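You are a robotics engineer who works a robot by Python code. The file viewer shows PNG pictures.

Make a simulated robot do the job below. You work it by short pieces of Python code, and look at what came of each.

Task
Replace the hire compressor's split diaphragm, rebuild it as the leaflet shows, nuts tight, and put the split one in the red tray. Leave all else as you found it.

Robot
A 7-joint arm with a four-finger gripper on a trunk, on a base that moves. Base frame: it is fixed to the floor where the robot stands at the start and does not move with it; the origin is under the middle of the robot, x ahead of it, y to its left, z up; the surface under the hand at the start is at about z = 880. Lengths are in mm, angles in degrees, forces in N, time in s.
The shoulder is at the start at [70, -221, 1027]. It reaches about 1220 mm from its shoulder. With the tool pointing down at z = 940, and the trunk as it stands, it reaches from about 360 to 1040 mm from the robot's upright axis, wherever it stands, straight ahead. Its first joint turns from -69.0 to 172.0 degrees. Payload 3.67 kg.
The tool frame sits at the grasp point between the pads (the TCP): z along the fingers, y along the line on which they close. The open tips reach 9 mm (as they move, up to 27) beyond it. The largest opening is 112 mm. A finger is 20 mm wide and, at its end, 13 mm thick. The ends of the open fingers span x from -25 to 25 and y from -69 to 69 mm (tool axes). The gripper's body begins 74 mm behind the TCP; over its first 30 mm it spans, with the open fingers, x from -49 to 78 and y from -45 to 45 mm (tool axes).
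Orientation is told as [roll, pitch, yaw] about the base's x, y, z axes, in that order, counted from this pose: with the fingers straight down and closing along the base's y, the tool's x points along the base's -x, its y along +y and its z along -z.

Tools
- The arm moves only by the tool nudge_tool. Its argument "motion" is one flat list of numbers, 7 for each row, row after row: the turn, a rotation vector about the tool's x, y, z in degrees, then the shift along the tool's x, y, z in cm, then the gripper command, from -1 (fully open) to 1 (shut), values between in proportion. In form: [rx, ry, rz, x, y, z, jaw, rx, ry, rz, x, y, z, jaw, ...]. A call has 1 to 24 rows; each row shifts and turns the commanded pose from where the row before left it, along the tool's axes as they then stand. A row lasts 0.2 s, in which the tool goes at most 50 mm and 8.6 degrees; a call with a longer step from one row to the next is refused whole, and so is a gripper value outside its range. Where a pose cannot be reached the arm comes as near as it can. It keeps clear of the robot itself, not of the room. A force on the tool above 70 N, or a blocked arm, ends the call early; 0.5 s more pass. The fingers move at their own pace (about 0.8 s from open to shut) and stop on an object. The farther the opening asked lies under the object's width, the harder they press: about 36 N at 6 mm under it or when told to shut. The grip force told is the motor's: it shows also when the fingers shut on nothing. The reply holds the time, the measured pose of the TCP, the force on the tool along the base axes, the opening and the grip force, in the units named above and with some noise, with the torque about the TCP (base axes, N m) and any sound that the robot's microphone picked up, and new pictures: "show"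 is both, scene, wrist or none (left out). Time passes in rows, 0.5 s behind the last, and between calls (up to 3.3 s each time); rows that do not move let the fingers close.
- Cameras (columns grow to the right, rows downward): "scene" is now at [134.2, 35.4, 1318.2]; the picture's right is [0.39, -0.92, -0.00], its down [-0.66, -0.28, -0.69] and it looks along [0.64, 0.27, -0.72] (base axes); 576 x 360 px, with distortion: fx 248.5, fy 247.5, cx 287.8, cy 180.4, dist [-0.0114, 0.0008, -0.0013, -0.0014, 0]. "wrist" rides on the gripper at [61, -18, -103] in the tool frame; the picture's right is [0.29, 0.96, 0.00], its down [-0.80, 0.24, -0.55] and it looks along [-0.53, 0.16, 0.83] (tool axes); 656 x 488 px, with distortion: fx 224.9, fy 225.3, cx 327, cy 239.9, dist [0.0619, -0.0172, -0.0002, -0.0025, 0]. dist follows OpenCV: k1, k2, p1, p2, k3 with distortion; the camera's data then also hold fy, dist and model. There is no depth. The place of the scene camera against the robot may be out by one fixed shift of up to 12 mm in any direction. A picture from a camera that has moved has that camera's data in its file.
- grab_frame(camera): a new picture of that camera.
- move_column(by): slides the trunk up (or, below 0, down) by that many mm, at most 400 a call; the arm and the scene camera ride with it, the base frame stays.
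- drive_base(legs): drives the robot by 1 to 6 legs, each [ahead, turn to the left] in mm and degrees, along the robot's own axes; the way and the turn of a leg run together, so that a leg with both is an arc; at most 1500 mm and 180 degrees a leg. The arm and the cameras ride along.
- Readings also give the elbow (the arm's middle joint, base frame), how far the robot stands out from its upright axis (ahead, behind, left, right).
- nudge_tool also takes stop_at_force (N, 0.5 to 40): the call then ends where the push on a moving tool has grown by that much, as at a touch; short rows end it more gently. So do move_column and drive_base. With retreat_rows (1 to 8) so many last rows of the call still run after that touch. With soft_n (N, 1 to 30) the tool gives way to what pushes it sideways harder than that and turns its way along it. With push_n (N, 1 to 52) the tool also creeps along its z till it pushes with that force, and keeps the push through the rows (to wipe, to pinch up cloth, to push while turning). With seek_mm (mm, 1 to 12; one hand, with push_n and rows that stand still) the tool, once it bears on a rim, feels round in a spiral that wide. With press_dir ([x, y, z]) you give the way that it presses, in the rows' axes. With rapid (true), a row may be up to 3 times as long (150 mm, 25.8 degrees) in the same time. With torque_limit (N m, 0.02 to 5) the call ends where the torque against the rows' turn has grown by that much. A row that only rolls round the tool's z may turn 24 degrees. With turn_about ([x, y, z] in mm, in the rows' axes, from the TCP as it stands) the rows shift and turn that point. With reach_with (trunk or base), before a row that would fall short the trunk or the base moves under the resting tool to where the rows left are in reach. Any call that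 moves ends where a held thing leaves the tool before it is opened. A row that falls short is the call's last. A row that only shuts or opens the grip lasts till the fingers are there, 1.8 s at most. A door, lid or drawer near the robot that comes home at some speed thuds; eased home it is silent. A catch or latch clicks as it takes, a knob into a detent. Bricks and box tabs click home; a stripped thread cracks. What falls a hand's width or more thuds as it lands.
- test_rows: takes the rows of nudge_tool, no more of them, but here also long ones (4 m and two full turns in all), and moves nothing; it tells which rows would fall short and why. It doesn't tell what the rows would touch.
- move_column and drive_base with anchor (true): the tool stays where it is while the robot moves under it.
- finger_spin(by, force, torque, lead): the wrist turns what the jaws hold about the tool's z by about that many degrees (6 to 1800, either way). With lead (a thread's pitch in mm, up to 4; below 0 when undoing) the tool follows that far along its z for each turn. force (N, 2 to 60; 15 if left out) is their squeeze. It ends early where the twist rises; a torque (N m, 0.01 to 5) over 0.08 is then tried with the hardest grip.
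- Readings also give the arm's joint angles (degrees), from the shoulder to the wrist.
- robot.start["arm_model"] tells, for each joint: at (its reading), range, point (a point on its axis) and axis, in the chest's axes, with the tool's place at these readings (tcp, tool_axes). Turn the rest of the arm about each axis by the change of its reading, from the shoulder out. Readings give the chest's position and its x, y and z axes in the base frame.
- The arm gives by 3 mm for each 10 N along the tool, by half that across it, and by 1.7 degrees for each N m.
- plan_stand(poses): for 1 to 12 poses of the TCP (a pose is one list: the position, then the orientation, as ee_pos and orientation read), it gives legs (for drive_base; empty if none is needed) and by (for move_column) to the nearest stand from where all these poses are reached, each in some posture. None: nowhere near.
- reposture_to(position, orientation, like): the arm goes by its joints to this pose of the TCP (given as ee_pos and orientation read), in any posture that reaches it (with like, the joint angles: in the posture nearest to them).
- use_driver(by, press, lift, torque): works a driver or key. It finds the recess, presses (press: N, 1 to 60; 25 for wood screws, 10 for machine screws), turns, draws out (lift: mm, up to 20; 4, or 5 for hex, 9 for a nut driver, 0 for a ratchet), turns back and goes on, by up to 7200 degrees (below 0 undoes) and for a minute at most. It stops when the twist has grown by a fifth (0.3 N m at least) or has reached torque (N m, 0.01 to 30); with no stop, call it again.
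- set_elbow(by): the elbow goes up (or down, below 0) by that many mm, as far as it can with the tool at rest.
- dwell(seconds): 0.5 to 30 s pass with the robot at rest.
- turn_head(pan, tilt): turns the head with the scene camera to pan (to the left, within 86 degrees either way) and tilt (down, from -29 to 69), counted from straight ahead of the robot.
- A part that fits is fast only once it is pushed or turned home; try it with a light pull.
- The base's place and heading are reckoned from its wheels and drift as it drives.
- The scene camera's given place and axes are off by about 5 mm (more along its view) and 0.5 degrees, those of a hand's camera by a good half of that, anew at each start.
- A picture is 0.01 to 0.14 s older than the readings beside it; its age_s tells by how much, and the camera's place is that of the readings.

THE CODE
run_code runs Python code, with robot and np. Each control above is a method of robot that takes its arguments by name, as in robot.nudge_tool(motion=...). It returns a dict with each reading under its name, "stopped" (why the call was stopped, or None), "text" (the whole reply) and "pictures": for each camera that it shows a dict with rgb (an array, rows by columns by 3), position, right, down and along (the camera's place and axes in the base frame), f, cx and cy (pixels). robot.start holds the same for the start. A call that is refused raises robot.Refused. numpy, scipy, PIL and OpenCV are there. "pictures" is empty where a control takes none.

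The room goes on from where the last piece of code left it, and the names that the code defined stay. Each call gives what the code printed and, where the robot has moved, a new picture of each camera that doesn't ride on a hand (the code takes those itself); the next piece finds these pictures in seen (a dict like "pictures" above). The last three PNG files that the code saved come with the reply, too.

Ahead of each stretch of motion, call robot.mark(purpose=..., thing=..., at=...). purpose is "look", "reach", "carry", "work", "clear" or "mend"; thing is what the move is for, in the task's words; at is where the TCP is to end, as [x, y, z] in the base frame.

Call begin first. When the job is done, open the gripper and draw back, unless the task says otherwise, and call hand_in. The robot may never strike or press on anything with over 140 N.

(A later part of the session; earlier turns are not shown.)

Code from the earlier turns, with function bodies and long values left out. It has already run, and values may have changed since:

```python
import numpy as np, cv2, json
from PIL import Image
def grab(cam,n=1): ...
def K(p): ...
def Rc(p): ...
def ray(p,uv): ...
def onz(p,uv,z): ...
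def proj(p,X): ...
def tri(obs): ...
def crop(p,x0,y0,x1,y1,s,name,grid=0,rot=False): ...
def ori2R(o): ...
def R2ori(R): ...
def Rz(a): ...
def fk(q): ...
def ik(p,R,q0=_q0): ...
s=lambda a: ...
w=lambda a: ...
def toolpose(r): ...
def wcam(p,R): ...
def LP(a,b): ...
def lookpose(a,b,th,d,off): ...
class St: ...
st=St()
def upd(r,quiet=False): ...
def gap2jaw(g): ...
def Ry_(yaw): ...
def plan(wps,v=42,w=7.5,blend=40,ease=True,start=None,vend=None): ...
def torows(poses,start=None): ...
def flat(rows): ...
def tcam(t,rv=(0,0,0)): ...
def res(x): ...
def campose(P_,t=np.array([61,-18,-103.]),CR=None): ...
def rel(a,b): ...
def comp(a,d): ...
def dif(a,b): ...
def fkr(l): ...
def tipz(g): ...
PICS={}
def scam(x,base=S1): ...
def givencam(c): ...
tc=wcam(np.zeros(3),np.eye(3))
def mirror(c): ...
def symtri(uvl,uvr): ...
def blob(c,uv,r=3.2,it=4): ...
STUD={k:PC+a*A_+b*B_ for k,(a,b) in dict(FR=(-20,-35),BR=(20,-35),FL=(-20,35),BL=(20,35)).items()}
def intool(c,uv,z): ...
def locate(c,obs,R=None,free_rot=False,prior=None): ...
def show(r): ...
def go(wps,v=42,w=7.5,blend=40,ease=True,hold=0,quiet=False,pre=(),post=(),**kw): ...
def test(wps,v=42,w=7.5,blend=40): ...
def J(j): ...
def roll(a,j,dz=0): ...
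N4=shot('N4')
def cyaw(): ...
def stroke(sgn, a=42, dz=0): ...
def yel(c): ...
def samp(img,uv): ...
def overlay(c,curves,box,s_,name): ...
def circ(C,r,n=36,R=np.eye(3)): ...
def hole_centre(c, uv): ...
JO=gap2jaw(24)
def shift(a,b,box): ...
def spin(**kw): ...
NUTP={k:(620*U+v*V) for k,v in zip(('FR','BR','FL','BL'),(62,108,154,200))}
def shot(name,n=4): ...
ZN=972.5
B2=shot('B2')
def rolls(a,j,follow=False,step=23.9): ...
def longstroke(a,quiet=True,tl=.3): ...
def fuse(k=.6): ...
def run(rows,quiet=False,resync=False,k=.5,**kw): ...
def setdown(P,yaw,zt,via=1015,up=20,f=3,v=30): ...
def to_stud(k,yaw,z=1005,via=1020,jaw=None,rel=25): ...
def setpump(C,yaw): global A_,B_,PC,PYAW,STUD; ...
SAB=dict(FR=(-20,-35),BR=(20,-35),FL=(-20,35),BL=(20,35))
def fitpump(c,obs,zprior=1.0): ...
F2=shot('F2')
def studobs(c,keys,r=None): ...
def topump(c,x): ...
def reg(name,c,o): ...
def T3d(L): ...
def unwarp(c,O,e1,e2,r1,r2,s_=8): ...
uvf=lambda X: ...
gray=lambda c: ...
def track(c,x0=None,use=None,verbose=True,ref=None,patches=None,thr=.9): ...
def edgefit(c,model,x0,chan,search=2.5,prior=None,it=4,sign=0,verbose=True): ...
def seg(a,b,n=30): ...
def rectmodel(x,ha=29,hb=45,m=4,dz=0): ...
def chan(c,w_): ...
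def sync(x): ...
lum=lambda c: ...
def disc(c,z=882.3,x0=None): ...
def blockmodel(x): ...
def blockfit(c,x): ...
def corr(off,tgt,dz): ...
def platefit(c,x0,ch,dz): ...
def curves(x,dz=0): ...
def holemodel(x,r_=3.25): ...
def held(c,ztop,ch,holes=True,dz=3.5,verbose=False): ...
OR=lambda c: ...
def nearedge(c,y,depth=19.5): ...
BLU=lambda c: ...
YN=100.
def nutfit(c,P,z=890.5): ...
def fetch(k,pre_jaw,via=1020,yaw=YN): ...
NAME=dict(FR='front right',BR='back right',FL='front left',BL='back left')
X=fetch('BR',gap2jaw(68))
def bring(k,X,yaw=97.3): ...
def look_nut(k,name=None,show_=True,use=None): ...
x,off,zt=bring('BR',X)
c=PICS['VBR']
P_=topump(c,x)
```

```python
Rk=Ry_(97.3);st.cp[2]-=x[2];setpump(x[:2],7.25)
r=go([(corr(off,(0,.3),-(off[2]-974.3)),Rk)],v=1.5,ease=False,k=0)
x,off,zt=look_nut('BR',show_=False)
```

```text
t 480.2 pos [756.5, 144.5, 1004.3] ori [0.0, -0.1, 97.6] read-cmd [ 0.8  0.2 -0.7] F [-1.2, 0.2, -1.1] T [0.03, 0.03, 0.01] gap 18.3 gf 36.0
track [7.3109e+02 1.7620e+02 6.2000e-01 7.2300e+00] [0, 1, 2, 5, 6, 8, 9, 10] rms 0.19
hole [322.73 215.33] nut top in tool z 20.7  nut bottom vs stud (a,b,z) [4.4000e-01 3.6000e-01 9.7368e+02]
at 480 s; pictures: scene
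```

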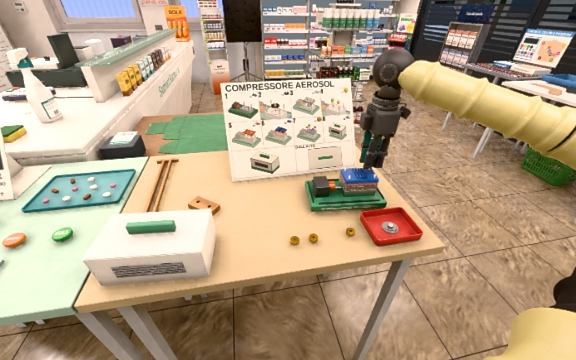

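```python
st.cp[2]-=x[2]
p1=corr(off,(0,.3),-.8)
r=go([(p1,Rk),(p1+[0,0,-10.5],Rk)],v=1.2,ease=False,blend=0,stop_at_force=4,k=0)
x,off,zt=look_nut('BR')
```

```text
t 482.2 pos [755.7, 143.9, 997.6] ori [0.0, -0.2, 97.6] read-cmd [ 0.4 -0.3 -0. ] F [-2.3, 3.4, -2.6] T [0.1, -0.01, 0.04] gap 18.3 gf 35.7 stopped in row 8: the force on the tool changed by as much as was asked; the commanded pose now lies on the row's line, as far along as the tool got
track [ 7.3120e+02  1.7587e+02 -4.1000e-01  7.3200e+00] [0, 1, 2, 8, 9] rms 0.11
hole [322.74 215.3 ] nut top in tool z 20.7  nut bottom vs stud (a,b,z) [-1.2000e-01  6.6000e-01  9.6732e+02]
at 482 s; pictures: scene, a.png
```

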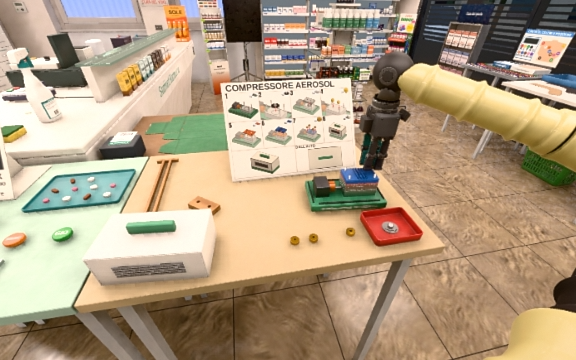

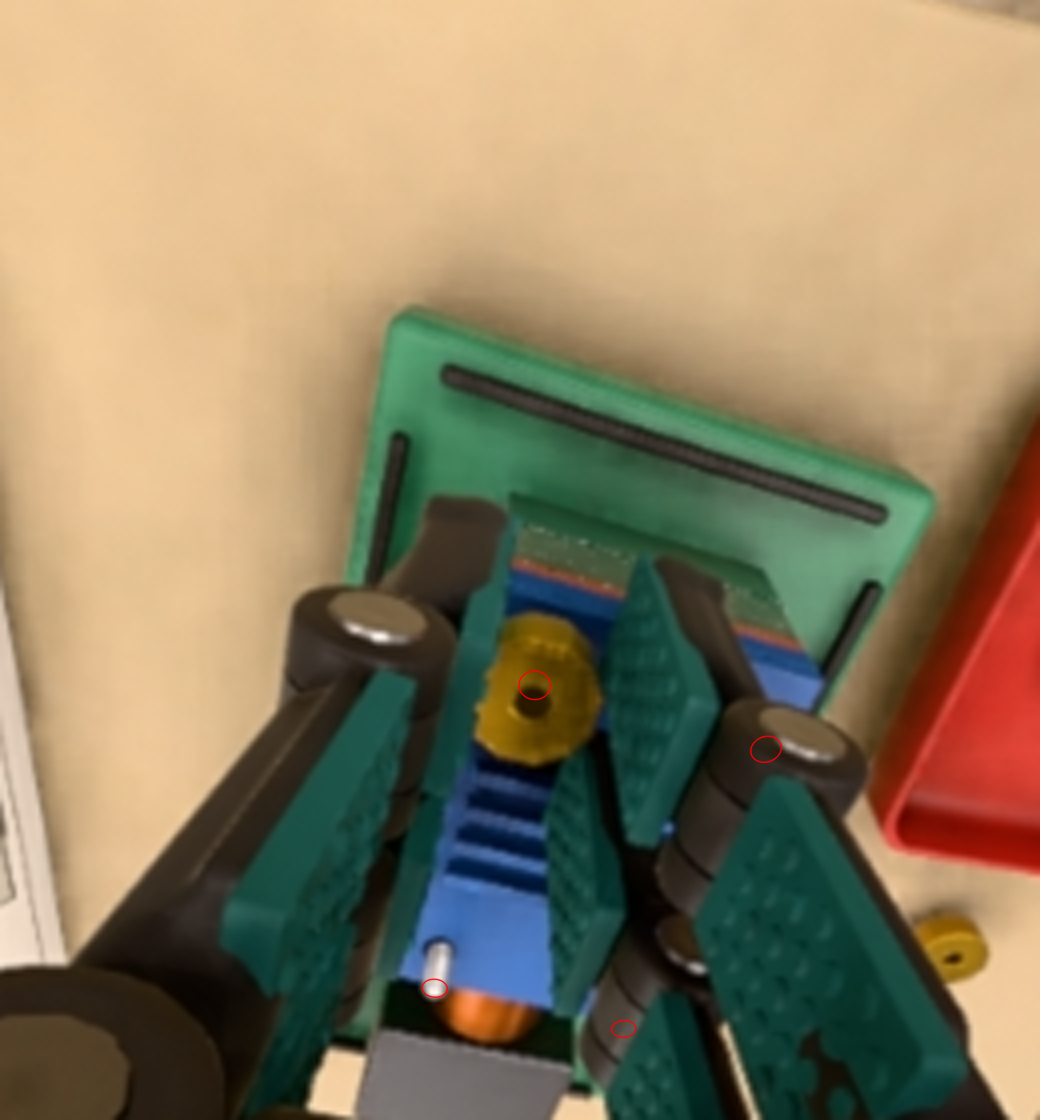

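```python
def nutz(c=None):
    c=c or shot('tmp',2);uv=hole_centre(c,(322.8,214.5));zs=np.linspace(14,30,161);return round(float(zs[np.argmin(np.abs(proj(tc,np.c_[0*zs,0*zs,zs])[:,1]-uv[1]))]),1)
st.cp[2]-=x[2]
robot.mark(purpose='work',thing='back right nut (screw down)',at=(STUD['BR']+[0,0,994]).tolist())
r=go([(st.cp+[-.3,.5,-.5],Rk,1)],k=0,quiet=True)
on={'BR':0}
r=run(rolls(170,1,True),torque_limit=.15);on['BR']+=170;print(nutz(),st.cp.round(1),cyaw())
for i in range(3):
    if r['stopped']: break
    r=longstroke(260,tl=.15);on['BR']+=260;print(on,nutz(),st.cp.round(1))
c=shot('tmp');crop(c,250,120,430,300,5,'a.png',10)
```

```text
t 484.6 pos [755.7, 144.1, 997.2] ori [-0.2, -0.1, -72.7] read-cmd [ 0.7 -0.6  0.1] F [-2.3, -1.3, -3.9] T [-0.02, 0.03, 0.02] gap 18.3 gf 35.6
21.1 [755.1 144.6 997. ] -72.69999999999989
t 491.9 pos [755.8, 145.4, 997.3] ori [0.0, 0.0, -72.4] read-cmd [-0.   0.4  0.3] F [-1.5, 1.8, 0.7] T [0.01, 0.01, 0.04] gap 19.3 gf 35.6
{'BR': 430} 20.8 [755.5 145.4 997.1]
t 498.4 pos [756.3, 143.8, 996.3] ori [0.1, 0.2, -73.0] read-cmd [ 0.4 -1.8 -0.3] F [-1.6, 0.8, 1.2] T [-0.04, -0.01, -0.06] gap 18.8 gf 35.7
{'BR': 690} 22.7 [755.6 145.  996.7]
t 504.8 pos [755.1, 145.3, 994.5] ori [-0.2, 0.1, -72.7] read-cmd [-0.4  0.1 -1.5] F [-2.5, -2.4, -0.7] T [-0.03, -0.03, 0.03] gap 18.8 gf 35.9
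{'BR': 950} 20.7 [755.3 145.6 995.3]
at 505 s; pictures: scene, a.png
```

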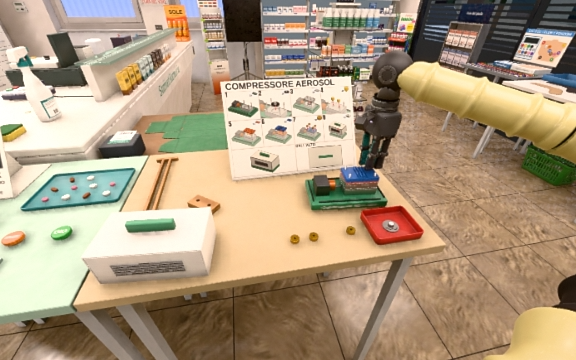

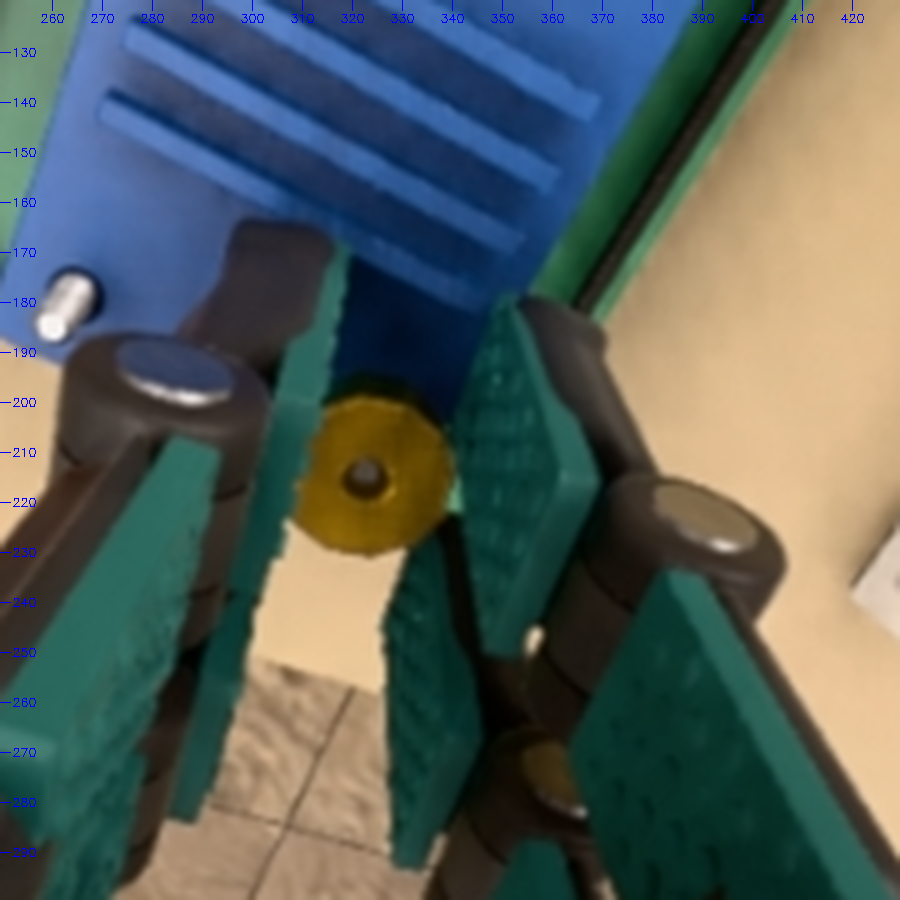

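```python
def unwrap(y): return y+360 if y<-120 else y
def back(a): return run([J(JO)]+rolls(-a,JO),quiet=True,torque_limit=.2)
def fwd(a,step=23.9,tl=.12,follow=False):
    y0=unwrap(st.last['orientation'][2]);r=run([J(1)]+rolls(a,1,follow,step),torque_limit=tl);return r,y0-unwrap(r['orientation'][2])
r=back(260);r,a=fwd(260);on['BR']+=a;print(on,nutz(),st.cp.round(1))
if not r['stopped']:
    r=back(260);r,a=fwd(260,12,.1);on['BR']+=a;print(on,nutz(),st.cp.round(1))
c=shot('tmp');crop(c,250,120,430,300,5,'a.png',10)
```

```text
t 511.5 pos [755.2, 144.0, 994.4] ori [0.0, -0.1, -72.4] read-cmd [ 0.  -1.  -0.5] F [-2.7, -3.2, 0.6] T [-0.02, -0.05, 0.04] gap 19.4 gf 35.8
{'BR': 1209.7} 22.5 [755.1 144.6 994.7]
t 520.6 pos [756.8, 145.8, 993.9] ori [0.0, 0.0, -44.5] read-cmd [ 1.4  0.5 -1.1] F [1.2, 2.6, 0.4] T [-0.04, -0.02, -0.07] gap 18.8 gf 36.0 stopped in row 22: the torque grew by the amount asked; the commanded pose is now the measured one
{'BR': 1441.6000000000001} 21.0 [755.9 145.6 994.4]
at 521 s; pictures: scene, a.png
```

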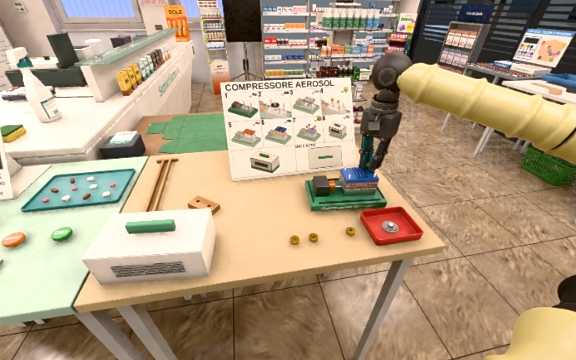

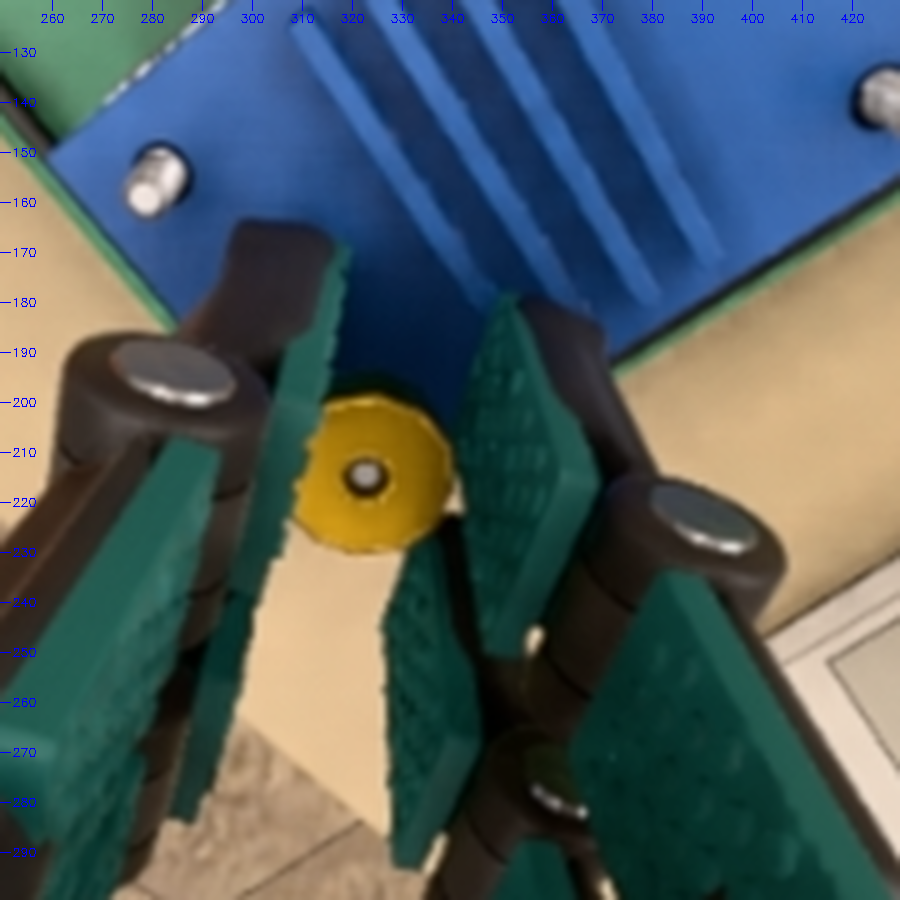

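```python
st.cR=Ry_(st.last['orientation'][2])
def poly_phase(c):
    # angle (mod 30) of the nut's 12 corners in the base frame, from its far rim
    p,R=c['tool'];uv=hole_centre(c,(322.8,214.5));z=p[2]-21.5;C=onz(c,uv,z);I=yel(c);out=[]
    best=None
    for ph in np.arange(0,30,.5):
        t=np.radians(np.arange(0,360,3.));rr=10.7/np.cos(np.radians((np.degrees(t)-ph)%30-15))
        d=np.c_[np.cos(t),np.sin(t),0*t];m=(d@R[:,0]<-.55)
        sc=(samp(I,proj(c,C+d*(rr-.35)[:,None]))-samp(I,proj(c,C+d*(rr+.35)[:,None])))[m].sum()
        if best is None or sc>best[0]: best=(sc,ph)
    return best[1]
tot=0
for i in range(8):
    r=run([roll(3,1)],k=0);tot+=3
    print('   ',tot,r['wrist_torque'][2],poly_phase(shot('tmp',2)))
    if r['wrist_torque'][2]>=.18: break
```

```text
t 521.1 pos [756.8, 145.8, 993.9] ori [0.1, 0.0, -46.7] read-cmd [ 0.9  0.2 -0.5] F [1.9, 2.7, 0.5] T [0.04, -0.03, 0.07] gap 18.8 gf 35.7
    3 0.07 3.0
t 521.6 pos [756.8, 145.8, 993.9] ori [0.1, 0.1, -49.7] read-cmd [ 0.9  0.2 -0.5] F [-1.0, 2.8, -0.1] T [-0.01, -0.03, 0.12] gap 18.8 gf 35.9
    6 0.12 3.0
t 522.0 pos [756.8, 145.7, 993.9] ori [0.0, 0.1, -52.6] read-cmd [ 0.9  0.1 -0.5] F [2.8, 2.4, -0.3] T [0.04, -0.03, 0.18] gap 18.8 gf 35.5
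    9 0.18 0.0
at 522 s; pictures: scene
```

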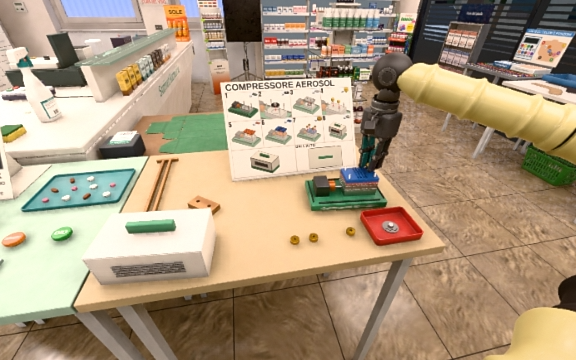

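```python
ca=PICS['tmp']
r=run([roll(3.5,1),J(1),J(1)],k=0)
cb=shot('tmp2',4)
def nutrot(a,b):
    A=gray(a);B=gray(b);C=hole_centre(a,(322.8,214.5));return None
im=np.hstack([cv2.resize(q['rgb'][190:240,298:348],None,fx=10,fy=10,interpolation=cv2.INTER_CUBIC) for q in(c,ca,cb)]);Image.fromarray(im).save('a.png')
```

```text
t 522.7 pos [756.8, 145.7, 993.9] ori [0.0, 0.1, -56.2] read-cmd [ 0.9  0.1 -0.5] F [1.5, -0.4, 0.8] T [-0.01, -0.07, 0.12] gap 18.8 gf 36.0 mean force: [2.2, -0.26, -0.32]
at 523 s; pictures: scene, a.png
```

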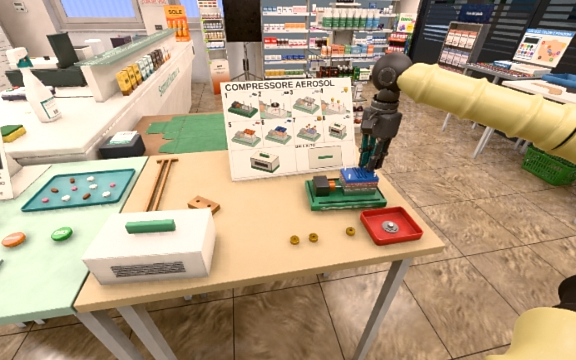

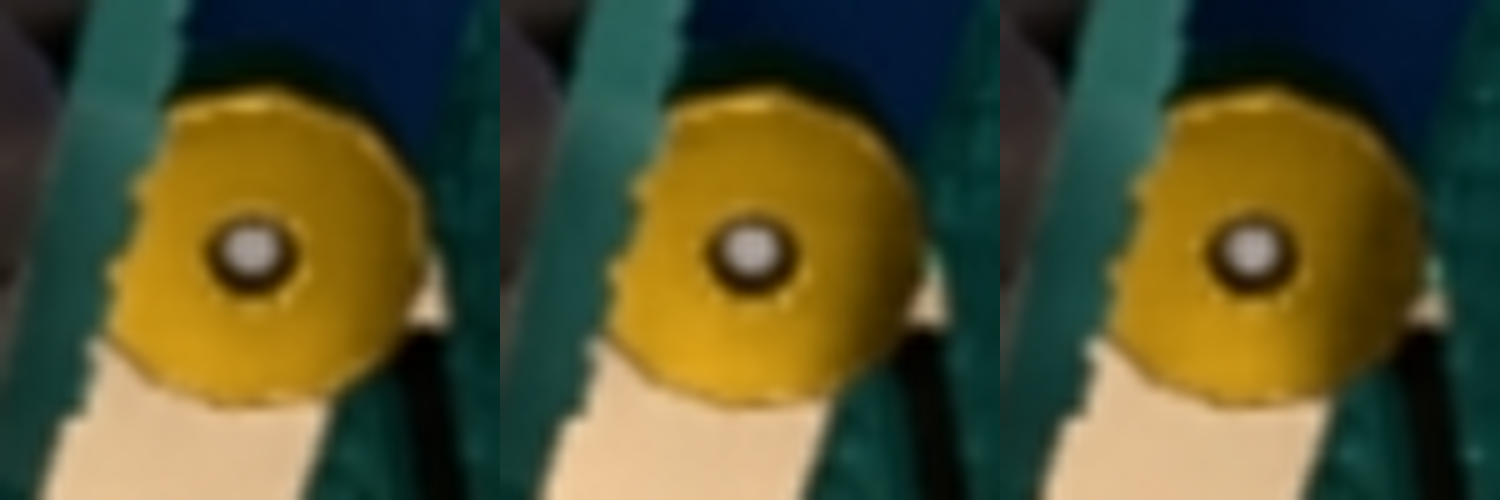

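```python
for nm,q in(('stop',c),('+9',ca),('+12.5',cb)):
    o=studobs(q,['FR','FL','BL']);o['BR']=blob(q,(323,214.5),2.8)
    print(nm,end=' ');fitpump(q,[((*SAB[k],ZN),uv) for k,uv in o.items()])
overlay(cb,[(circ(STUD[k]+[0,0,ZN],2.5),(255,0,0)) for k in STUD],(200,0,560,300),4,'a.png')
for i in range(5):
    r=robot.dwell(seconds=.5);print(r['wrist_torque'],r['contact_force'],end=' | ')
print(r['text'])
```

```text
stop pump [730.92 177.88   1.05   7.55] was [731.57 176.31] 7.25 res [-0.06  0.08  0.12 -0.02 -0.2   0.01  0.14 -0.11]
+9 pump [731.22 178.2    0.98   7.02] was [731.57 176.31] 7.25 res [-0.08  0.18  0.22 -0.06 -0.3  -0.01  0.15 -0.14]
+12.5 pump [731.03 178.03   0.86   7.53] was [731.57 176.31] 7.25 res [-0.19  0.27  0.26 -0.04 -0.27  0.    0.18 -0.27]
[0.07, 0.0, 0.07] [1.0, -1.1, 0.2] | [-0.03, -0.03, 0.05] [1.9, -1.5, 0.4] | [0.08, -0.08, 0.02] [1.7, -2.9, -0.7] | [-0.05, -0.02, -0.02] [2.5, -2.0, 0.6] | [-0.13, 0.06, -0.03] [2.1, -0.5, 0.0] | t: 525.3
ee_pos: [756.8, 145.8, 993.9]
orientation: [0.0, 0.1, -56.3]
contact_force: [2.1, -0.5, 0.0]
mean force: [2.27, -1.27, -0.21]
wrist_torque: [-0.13, 0.06, -0.03]
finger_gap: 18.8
gripper_force: 35.6
joint angles: [152.5, 78.8, 43.0, 113.5, -74.7, -99.6, 115.2]
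elbow: [480.6, -239.4, 1125.0]
trunk travel left (down, up): [-476.0, 364.0]
robot x, y, heading: [16.5, 334.1, 27.4]
stands out: [631.0, 280.0, 300.0, 815.0]
chest position: [11.4, 332.8, 1027.0]
chest axes: [[0.8861, 0.4635, -0.0003], [-0.4635, 0.8861, 0.001], [0.0008, -0.0007, 1.0]]
head pan, tilt: [-25.0, 35.9]
at 525 s; pictures: scene, a.png
```

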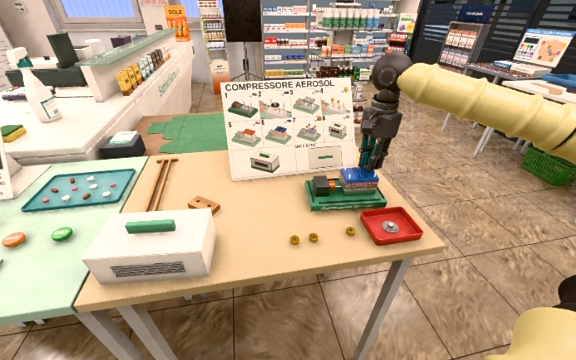

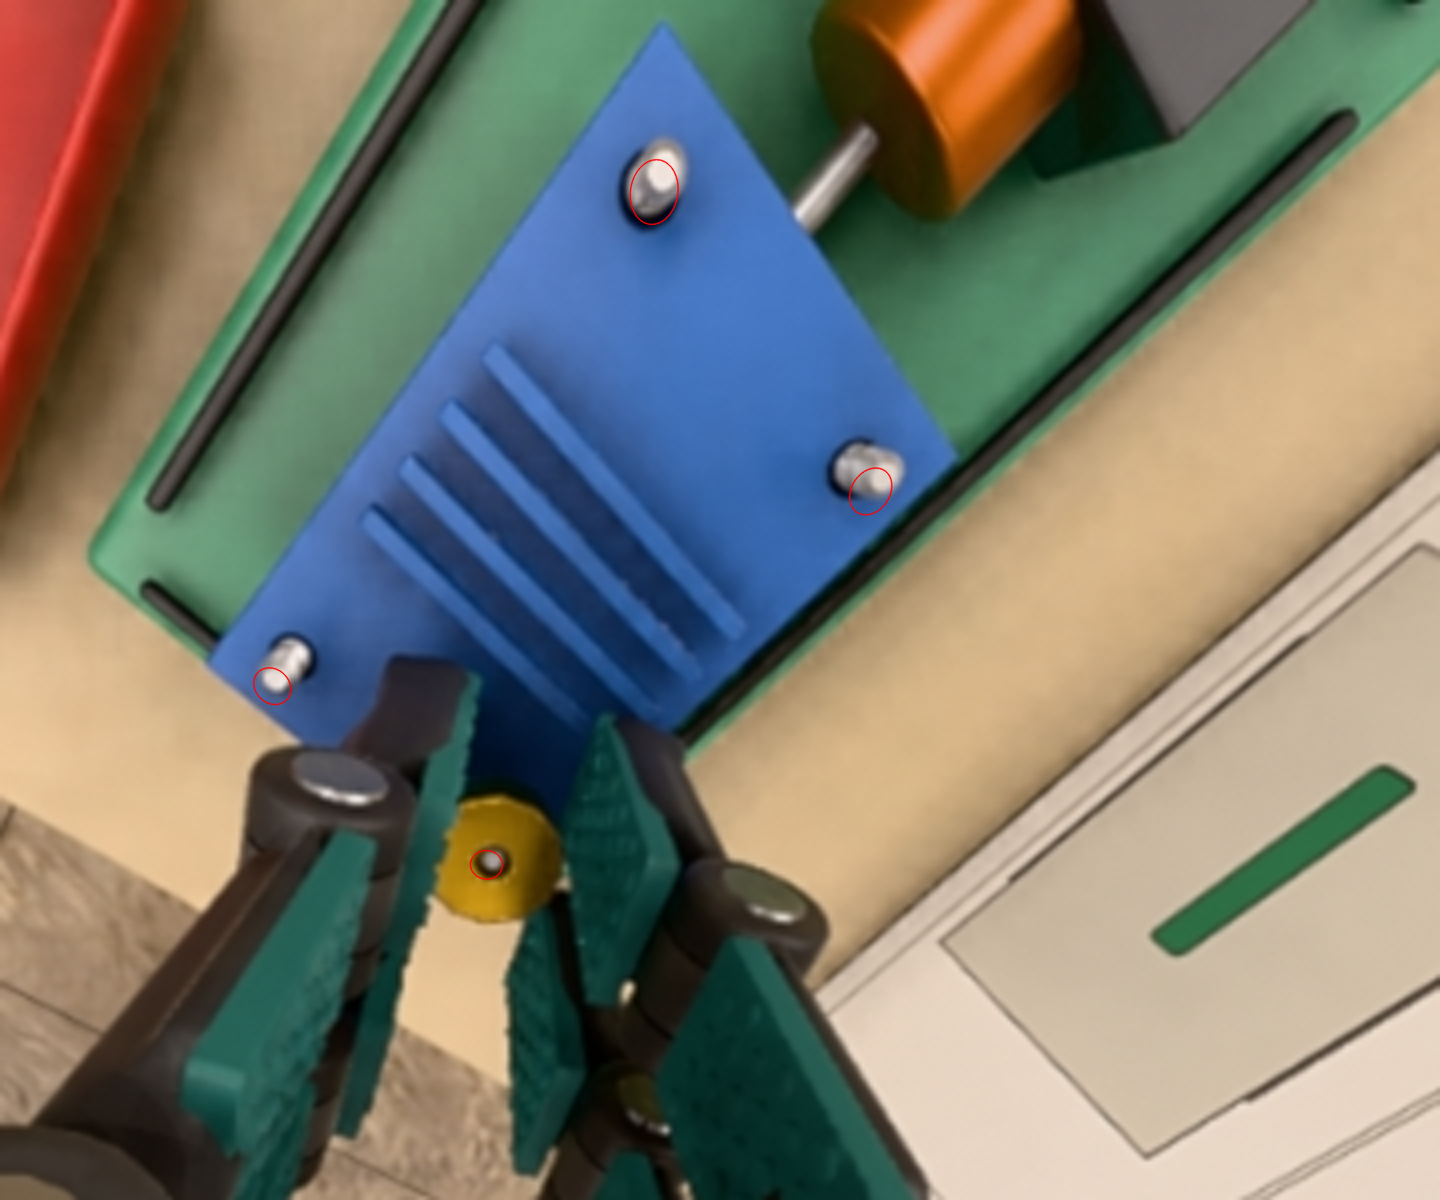

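```python
def snug(tl=.28,amax=15,step=1.5):
    y0=st.last['orientation'][2];r=run([roll(step,1)]*int(round(amax/step)),torque_limit=tl,k=0)
    st.cR=Ry_(r['orientation'][2]) if r['stopped'] else st.cR
    print('   turned',round(y0-r['orientation'][2],1));return r
r=snug()
q=shot('tmp',3);o=studobs(q,['FR','FL','BL']);o['BR']=blob(q,(323,214.5),2.8);x=fitpump(q,[((*SAB[k],ZN),uv) for k,uv in o.items()])
im=np.hstack([cv2.resize(q_['rgb'][190:240,298:348],None,fx=10,fy=10,interpolation=cv2.INTER_CUBIC) for q_ in(cb,q)]);Image.fromarray(im).save('a.png')
```

```text
t 529.3 pos [756.9, 145.7, 993.9] ori [0.0, 0.3, -70.7] read-cmd [ 1.   0.1 -0.5] F [-1.4, 2.1, -0.2] T [0.02, 0.02, 0.26] gap 18.5 gf 35.9
   turned 14.5
pump [731.14 178.28   0.94   7.27] was [731.57 176.31] 7.25 res [ 0.02  0.28  0.28 -0.12 -0.33 -0.   -0.01 -0.14]
at 529 s; pictures: scene, a.png
```

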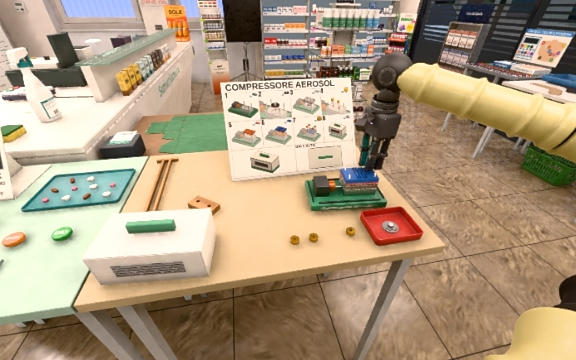

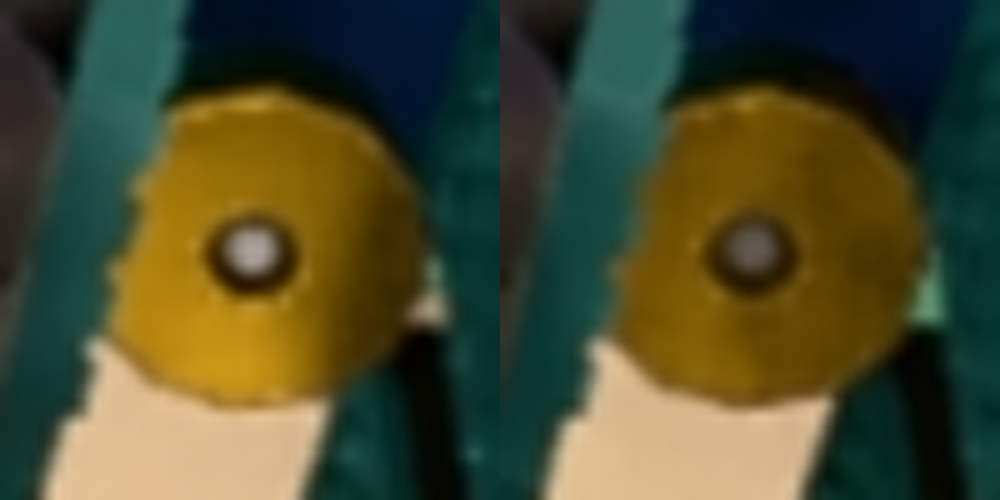

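```python
on['BR']+=12.5+14.5
fuse(.6);setpump((731.4,177.2),7.3)
X=fetch('FL',gap2jaw(25),via=1022,yaw=60) if False else None
def fetch(k,pre_jaw,via=1022,yaw=YN):
    P=NUTP[k];p=st.cp.copy();y0=unwrap(cyaw())
    robot.mark(purpose='reach',thing=NAME[k]+' nut',at=[P[0],P[1],912])
    r=go([((p[0],p[1],p[2]+12),None,pre_jaw),((p[0],p[1],via),Ry_(y0+(yaw-y0)*.08),pre_jaw),((P[0],P[1],via-20),Ry_(y0+(yaw-y0)*.65),gap2jaw(34)),((P[0],P[1],924),Ry_(yaw))],v=34,w=8.4,blend=25,pre=[J(pre_jaw)])
    c=shot('U'+k);X,uv=nutfit(c,P);print('nut at',X.round(2),(X-P).round(2));overlay(c,[(circ(X,11),(255,0,0))],(260,110,400,290),5,'b.png');return X
X=fetch('FL',gap2jaw(25))
```

```text
t 534.7 pos [559.1, 306.0, 923.3] ori [0.3, 0.1, 100.6] read-cmd [-1.  -1.3 -0.7] F [-0.1, -1.1, -0.5] T [0.01, 0.02, 0.02] gap 33.5 gf 0.1
nut at [559.72 307.36 890.5 ] [-3.800e-01  9.000e-02  8.905e+02]
at 535 s; pictures: scene, b.png
```

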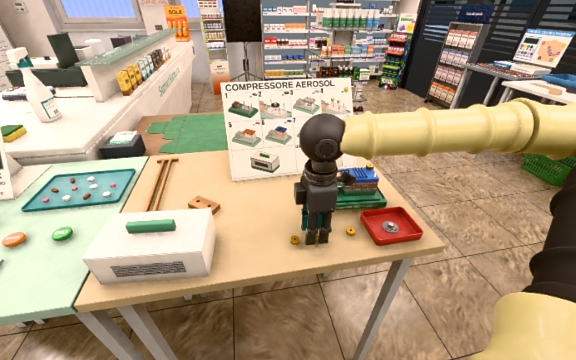

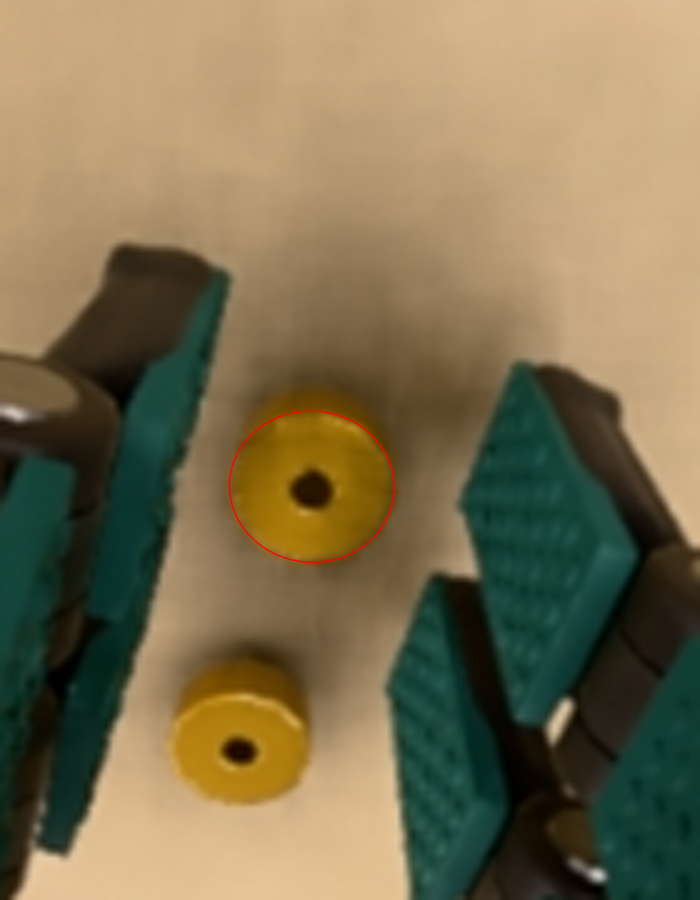

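```python
x,off,zt=bring('FL',X)
c=PICS['VFL'];o=studobs(c,['FR','BR']);print(o);xs=fitpump(c,[((*SAB[k],ZN),uv) for k,uv in o.items()])
P_=topump(c,x);print({k:onz(P_,uv,ZN).round(2) for k,uv in o.items()})
```

```text
t 536.6 pos [559.7, 306.3, 911.2] ori [0.1, 0.1, 100.6] read-cmd [-0.  -1.1 -0.8] F [-0.6, 0.3, 1.2] T [0.02, -0.02, -0.03] gap 18.7 gf 36.2 mean force: [0.26, -0.23, 0.47]
t 539.4 pos [707.4, 209.9, 1010.0] ori [-0.1, -0.2, 98.1] read-cmd [ 0.3  0.5 -2. ] F [-0.6, -0.3, -0.4] T [-0.01, -0.02, 0.03] gap 18.7 gf 35.9
t 540.3 pos [708.3, 209.5, 1007.6] ori [-0.1, -0.2, 98.1] read-cmd [1.2 0.1 0.6] F [0.0, 0.4, -0.4] T [0.0, 0.02, 0.01] gap 18.7 gf 35.4
track [731.12 176.25  -1.37   7.56] [0, 1, 2, 6, 8] rms 0.32
hole [322.91 215.64] nut top in tool z 20.3  nut bottom vs stud (a,b,z) [6.1000e-01 1.1000e+00 9.7807e+02]
{'FR': array([366.03298267,  76.72014314]), 'BR': array([285.40143393,  43.51751934])}
pump [ 7.3117e+02  1.7582e+02 -6.8000e-01  7.7000e+00] was [731.4 177.2] 7.3 res [ 0.09  0.05 -0.09 -0.03]
{'FR': array([-19.96, -35.53, 972.5 ]), 'BR': array([ 20.15, -35.43, 972.5 ])}
at 540 s; pictures: scene, a.png
```

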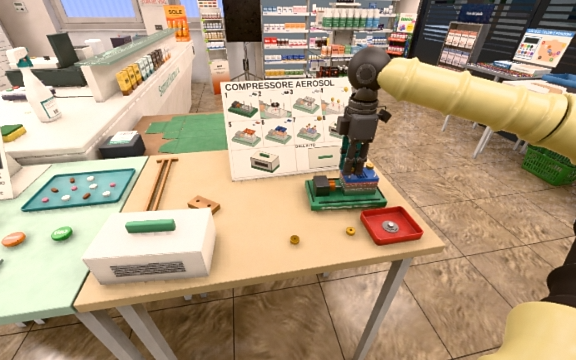

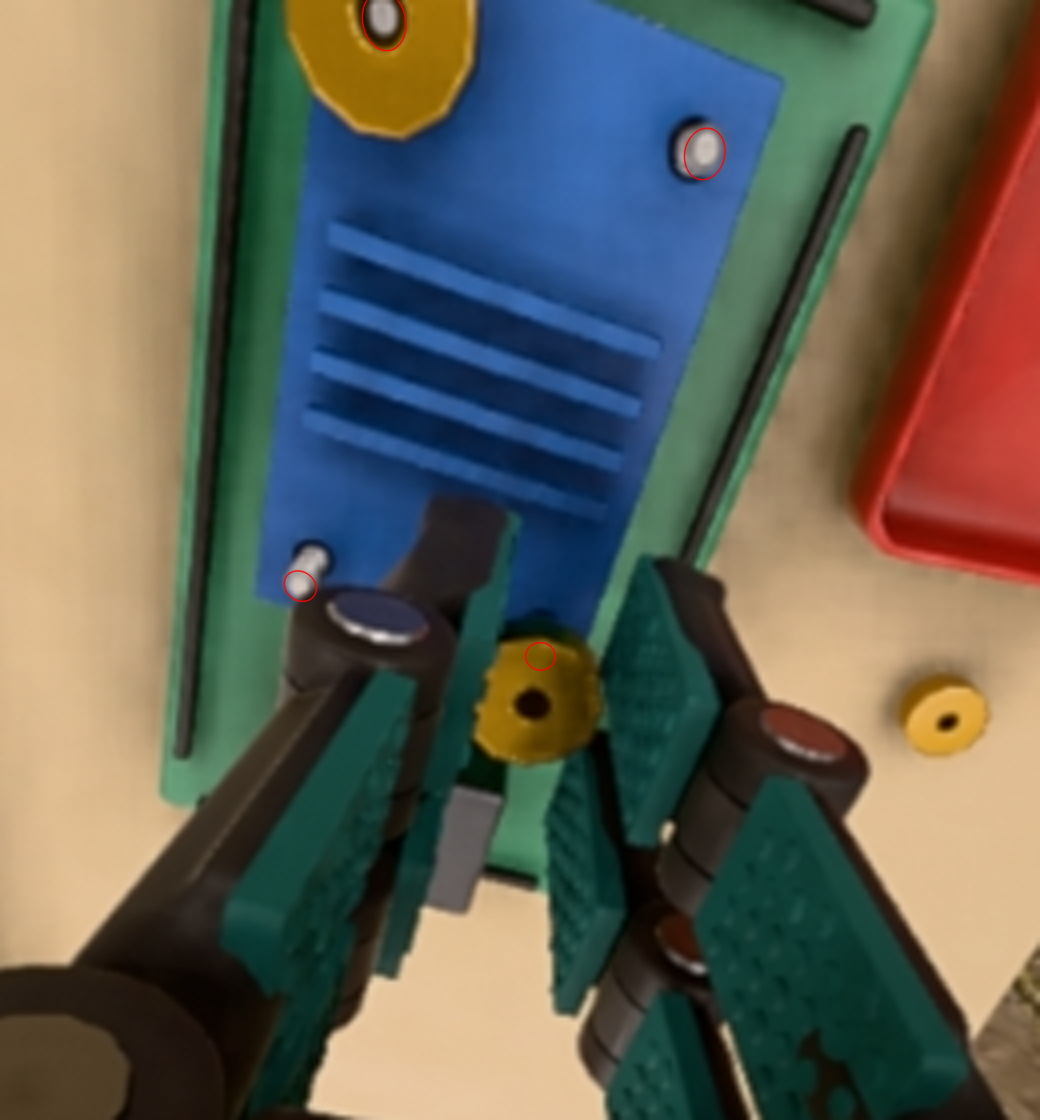

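```python
def insert(k,x,off,tgt):
    Rk=st.cR;st.cp[2]-=x[2];setpump(x[:2],x[3])
    r=go([(corr(off,tgt,-(off[2]-974.6)),Rk)],v=1.5,ease=False,k=0)
    x,off,zt=look_nut(k,show_=False);st.cp[2]-=x[2]
    p1=corr(off,tgt,-.8)
    r=go([(p1,Rk),(p1+[0,0,-9.5],Rk)],v=1.2,ease=False,blend=0,stop_at_force=4,k=0)
    return look_nut(k)
x,off,zt=insert('FL',x,off,(0,0))
```

```text
t 541.1 pos [706.9, 208.2, 1005.0] ori [-0.1, -0.2, 98.2] read-cmd [ 0.2 -0.   0.1] F [-1.3, 0.5, -0.3] T [-0.04, 0.01, -0.02] gap 18.7 gf 35.8
track [ 7.3084e+02  1.7680e+02 -1.5000e-01  7.6300e+00] [0, 1, 2, 6, 8] rms 0.21
hole [323.09 215.69] nut top in tool z 20.2  nut bottom vs stud (a,b,z) [ 2.5000e-01 -5.6000e-01  9.7485e+02]
t 543.2 pos [707.2, 208.4, 997.8] ori [0.0, -0.3, 98.2] read-cmd [ 0.9 -0.3 -0. ] F [1.9, 3.4, 1.3] T [0.03, 0.11, 0.01] gap 18.7 gf 35.6 stopped in row 8: the force on the tool changed by as much as was asked; the commanded pose now lies on the row's line, as far along as the tool got
track [7.3120e+02 1.7706e+02 6.6000e-01 7.7800e+00] [1, 2, 6, 8] rms 0.15
hole [323.09 215.69] nut top in tool z 20.2  nut bottom vs stud (a,b,z) [-3.6000e-01 -1.0000e-01  9.6695e+02]
at 543 s; pictures: scene, a.png
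```

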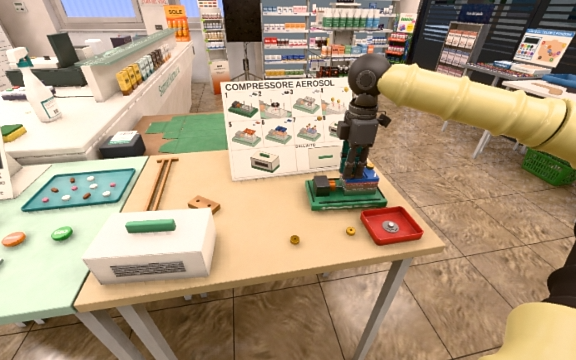

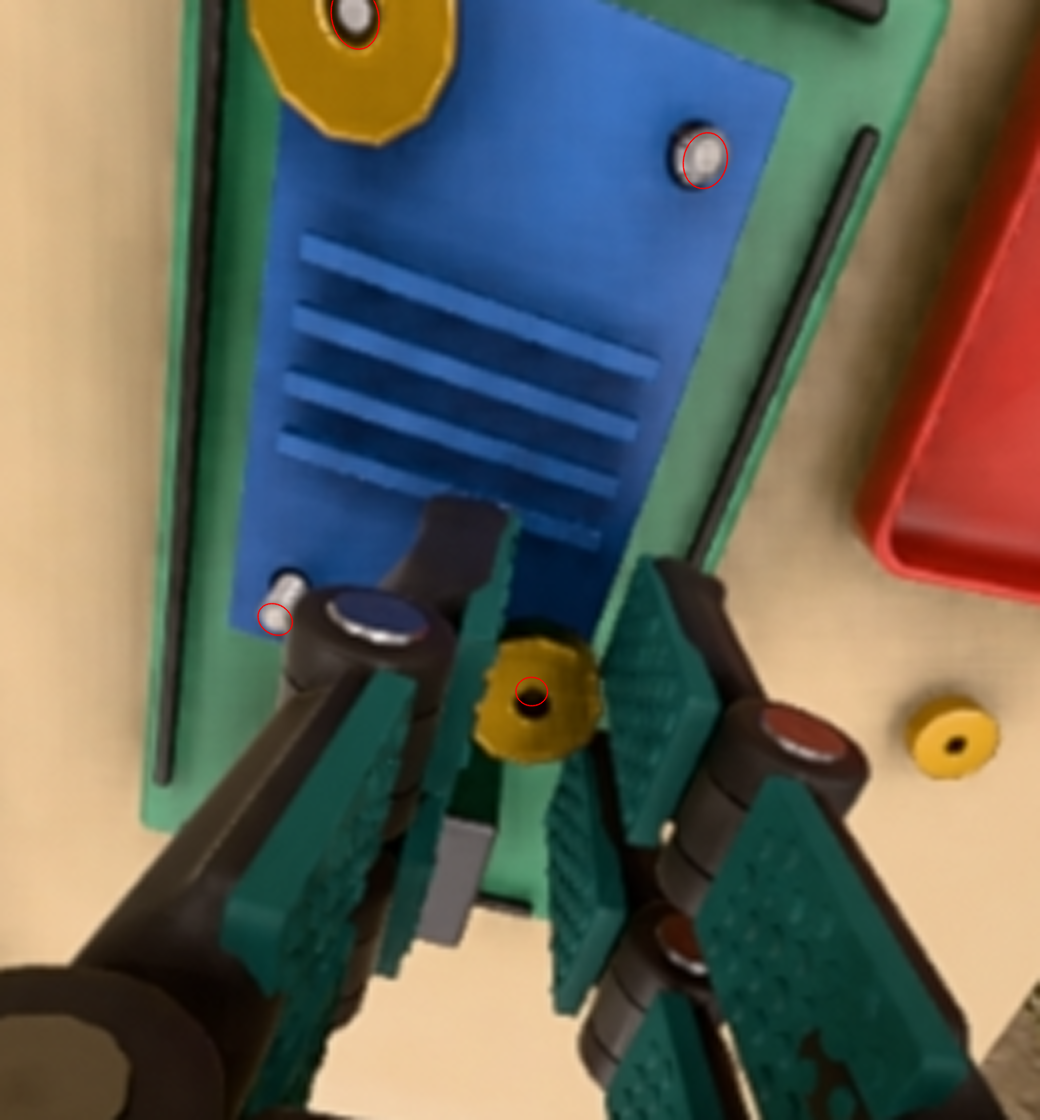

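```python
st.cp[2]-=x[2];F=np.array(st.last['contact_force'])
robot.mark(purpose='work',thing='front left nut (screw down)',at=(STUD['FL']+[0,0,994]).tolist())
r=go([(st.cp+[.1*F[0],.12*F[1],0],None,1)],k=0,quiet=True)
y0=st.last['orientation'][2]
r=run(rolls(170,1,True),torque_limit=.15);on['FL']=y0-r['orientation'][2];print(on,nutz(),st.cp.round(1))
for i in range(4):
    if r['stopped']: break
    r=back(260)
    if r['stopped']: break
    r,a=fwd(260,23.9,.15,follow=st.cp[2]>995);on['FL']+=a;print(on,nutz(),st.cp.round(1))
if not r['stopped']:
    r=back(270);r,a=fwd(1415-on['FL'],23.9,.15);on['FL']+=a;print(on,nutz(),st.cp.round(1))
q=shot('tmp');crop(q,250,120,430,300,5,'a.png',10)
```

```text
t 545.6 pos [707.2, 208.7, 997.4] ori [0.1, -0.1, -72.0] read-cmd [ 0.7 -0.4  0.6] F [0.1, -1.0, -1.6] T [-0.02, 0.01, 0.0] gap 18.7 gf 36.0
{'BR': 1468.6000000000001, 'FL': 170.1} 20.4 [706.8 209.2 997. ]
t 551.9 pos [706.9, 209.2, 995.2] ori [0.2, 0.0, -72.2] read-cmd [ 0.2 -0.2 -0.9] F [2.2, -3.0, 0.5] T [0.03, -0.05, 0.04] gap 18.8 gf 36.0
{'BR': 1468.6000000000001, 'FL': 430.5} 20.4 [706.6 209.4 996. ]
t 558.5 pos [707.0, 208.5, 996.8] ori [0.2, -0.2, -72.6] read-cmd [ 0.6 -1.   1. ] F [1.3, -4.5, 4.6] T [-0.07, -0.01, 0.01] gap 19.5 gf 36.0
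{'BR': 1468.6000000000001, 'FL': 691.1} 21.9 [706.6 209.3 996.2]
t 565.9 pos [706.5, 208.8, 994.1] ori [0.1, -0.2, -72.1] read-cmd [-0.3 -0.6 -1.7] F [2.4, -0.7, 1.6] T [-0.06, 0.03, 0.01] gap 18.9 gf 35.5
{'BR': 1468.6000000000001, 'FL': 951.3} 20.4 [706.4 209.1 994.9]
t 570.6 pos [707.0, 209.9, 994.4] ori [0.7, 0.4, 171.9] read-cmd [0.1 0.8 0.1] F [-1.8, -2.1, 1.4] T [-0.16, -0.08, -0.02] gap 18.3 gf 36.1 stopped in row 3: the torque grew by the amount asked; the commanded pose is now the measured one
{'BR': 1468.6000000000001, 'FL': 967.3} 19.5 [706.8 209.7 994.1]
at 571 s; pictures: scene, a.png
```

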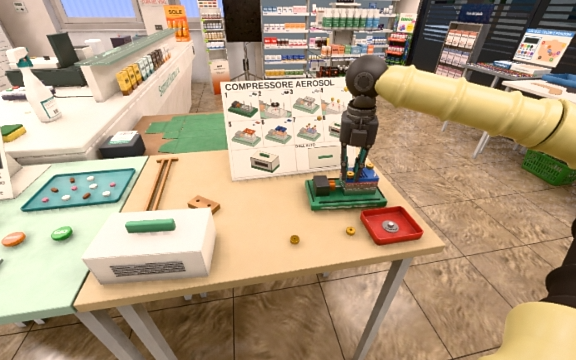

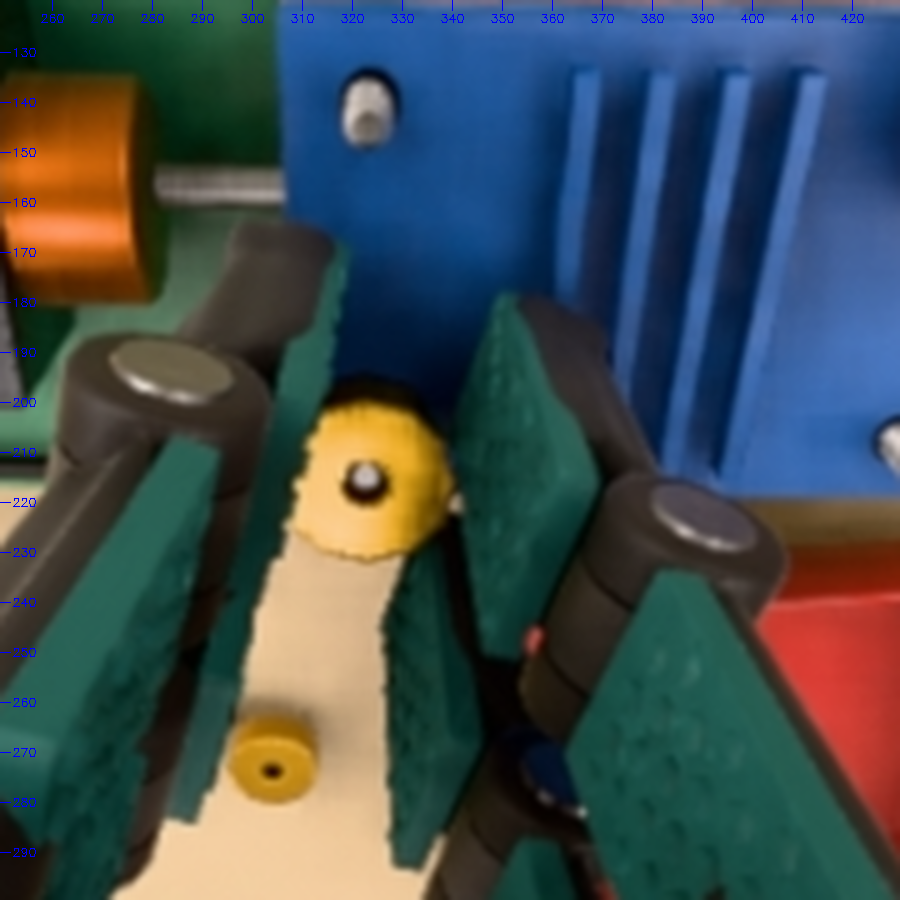

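```python
o=studobs(q,['BL']);o['FL']=blob(q,(322.8,214.6),2.8);print(o,hole_centre(q,(322.8,215.5)))
st.cR=st.R.copy();yw=unwrap(st.last['orientation'][2])
X=onz(q,o['FL'],ZN+1.2);print(X,st.cp)
r=go([((st.cp[0],st.cp[1],st.cp[2]+1.6),Ry_(yw),JO)],pre=[J(JO)],hold=1)
r,a=fwd(240,23.9,.18);on['FL']+=a;print(on,nutz(),st.cp.round(1))
if not r['stopped']:
    r=back(255);r,a=fwd(1415-on['FL'],23.9,.18);on['FL']+=a;print(on,nutz(),st.cp.round(1))
q=shot('tmp');crop(q,250,120,430,300,5,'a.png',10)
```

```text
{'BL': array([329.02119959, 149.16701138]), 'FL': array([322.64394993, 214.81131201])} [322.63157895 216.22807018]
[707.37035191 209.68247597 973.7       ] [706.81597299 209.69992384 994.12838745]
t 571.8 pos [707.6, 209.5, 995.2] ori [-0.2, -0.3, 171.9] read-cmd [ 0.8 -0.2 -0.5] F [0.2, 0.3, 0.9] T [0.06, 0.01, 0.01] gap 23.3 gf 0.0
t 575.1 pos [707.1, 209.2, 994.8] ori [0.1, 0.3, -68.0] read-cmd [-0.  -0.6 -0.8] F [-3.0, -3.2, -0.1] T [0.06, -0.03, 0.01] gap 18.3 gf 35.9
{'BR': 1468.6000000000001, 'FL': 1207.2} 21.2 [707.  209.7 995.3]
t 580.9 pos [708.5, 208.6, 995.3] ori [0.3, 0.1, -20.8] read-cmd [ 1.9 -1.1  0.4] F [1.6, -2.2, 0.1] T [0.01, -0.06, 0.02] gap 19.6 gf 35.6
{'BR': 1468.6000000000001, 'FL': 1415.0} 22.3 [706.9 209.1 994.8]
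at 581 s; pictures: scene, a.png
```

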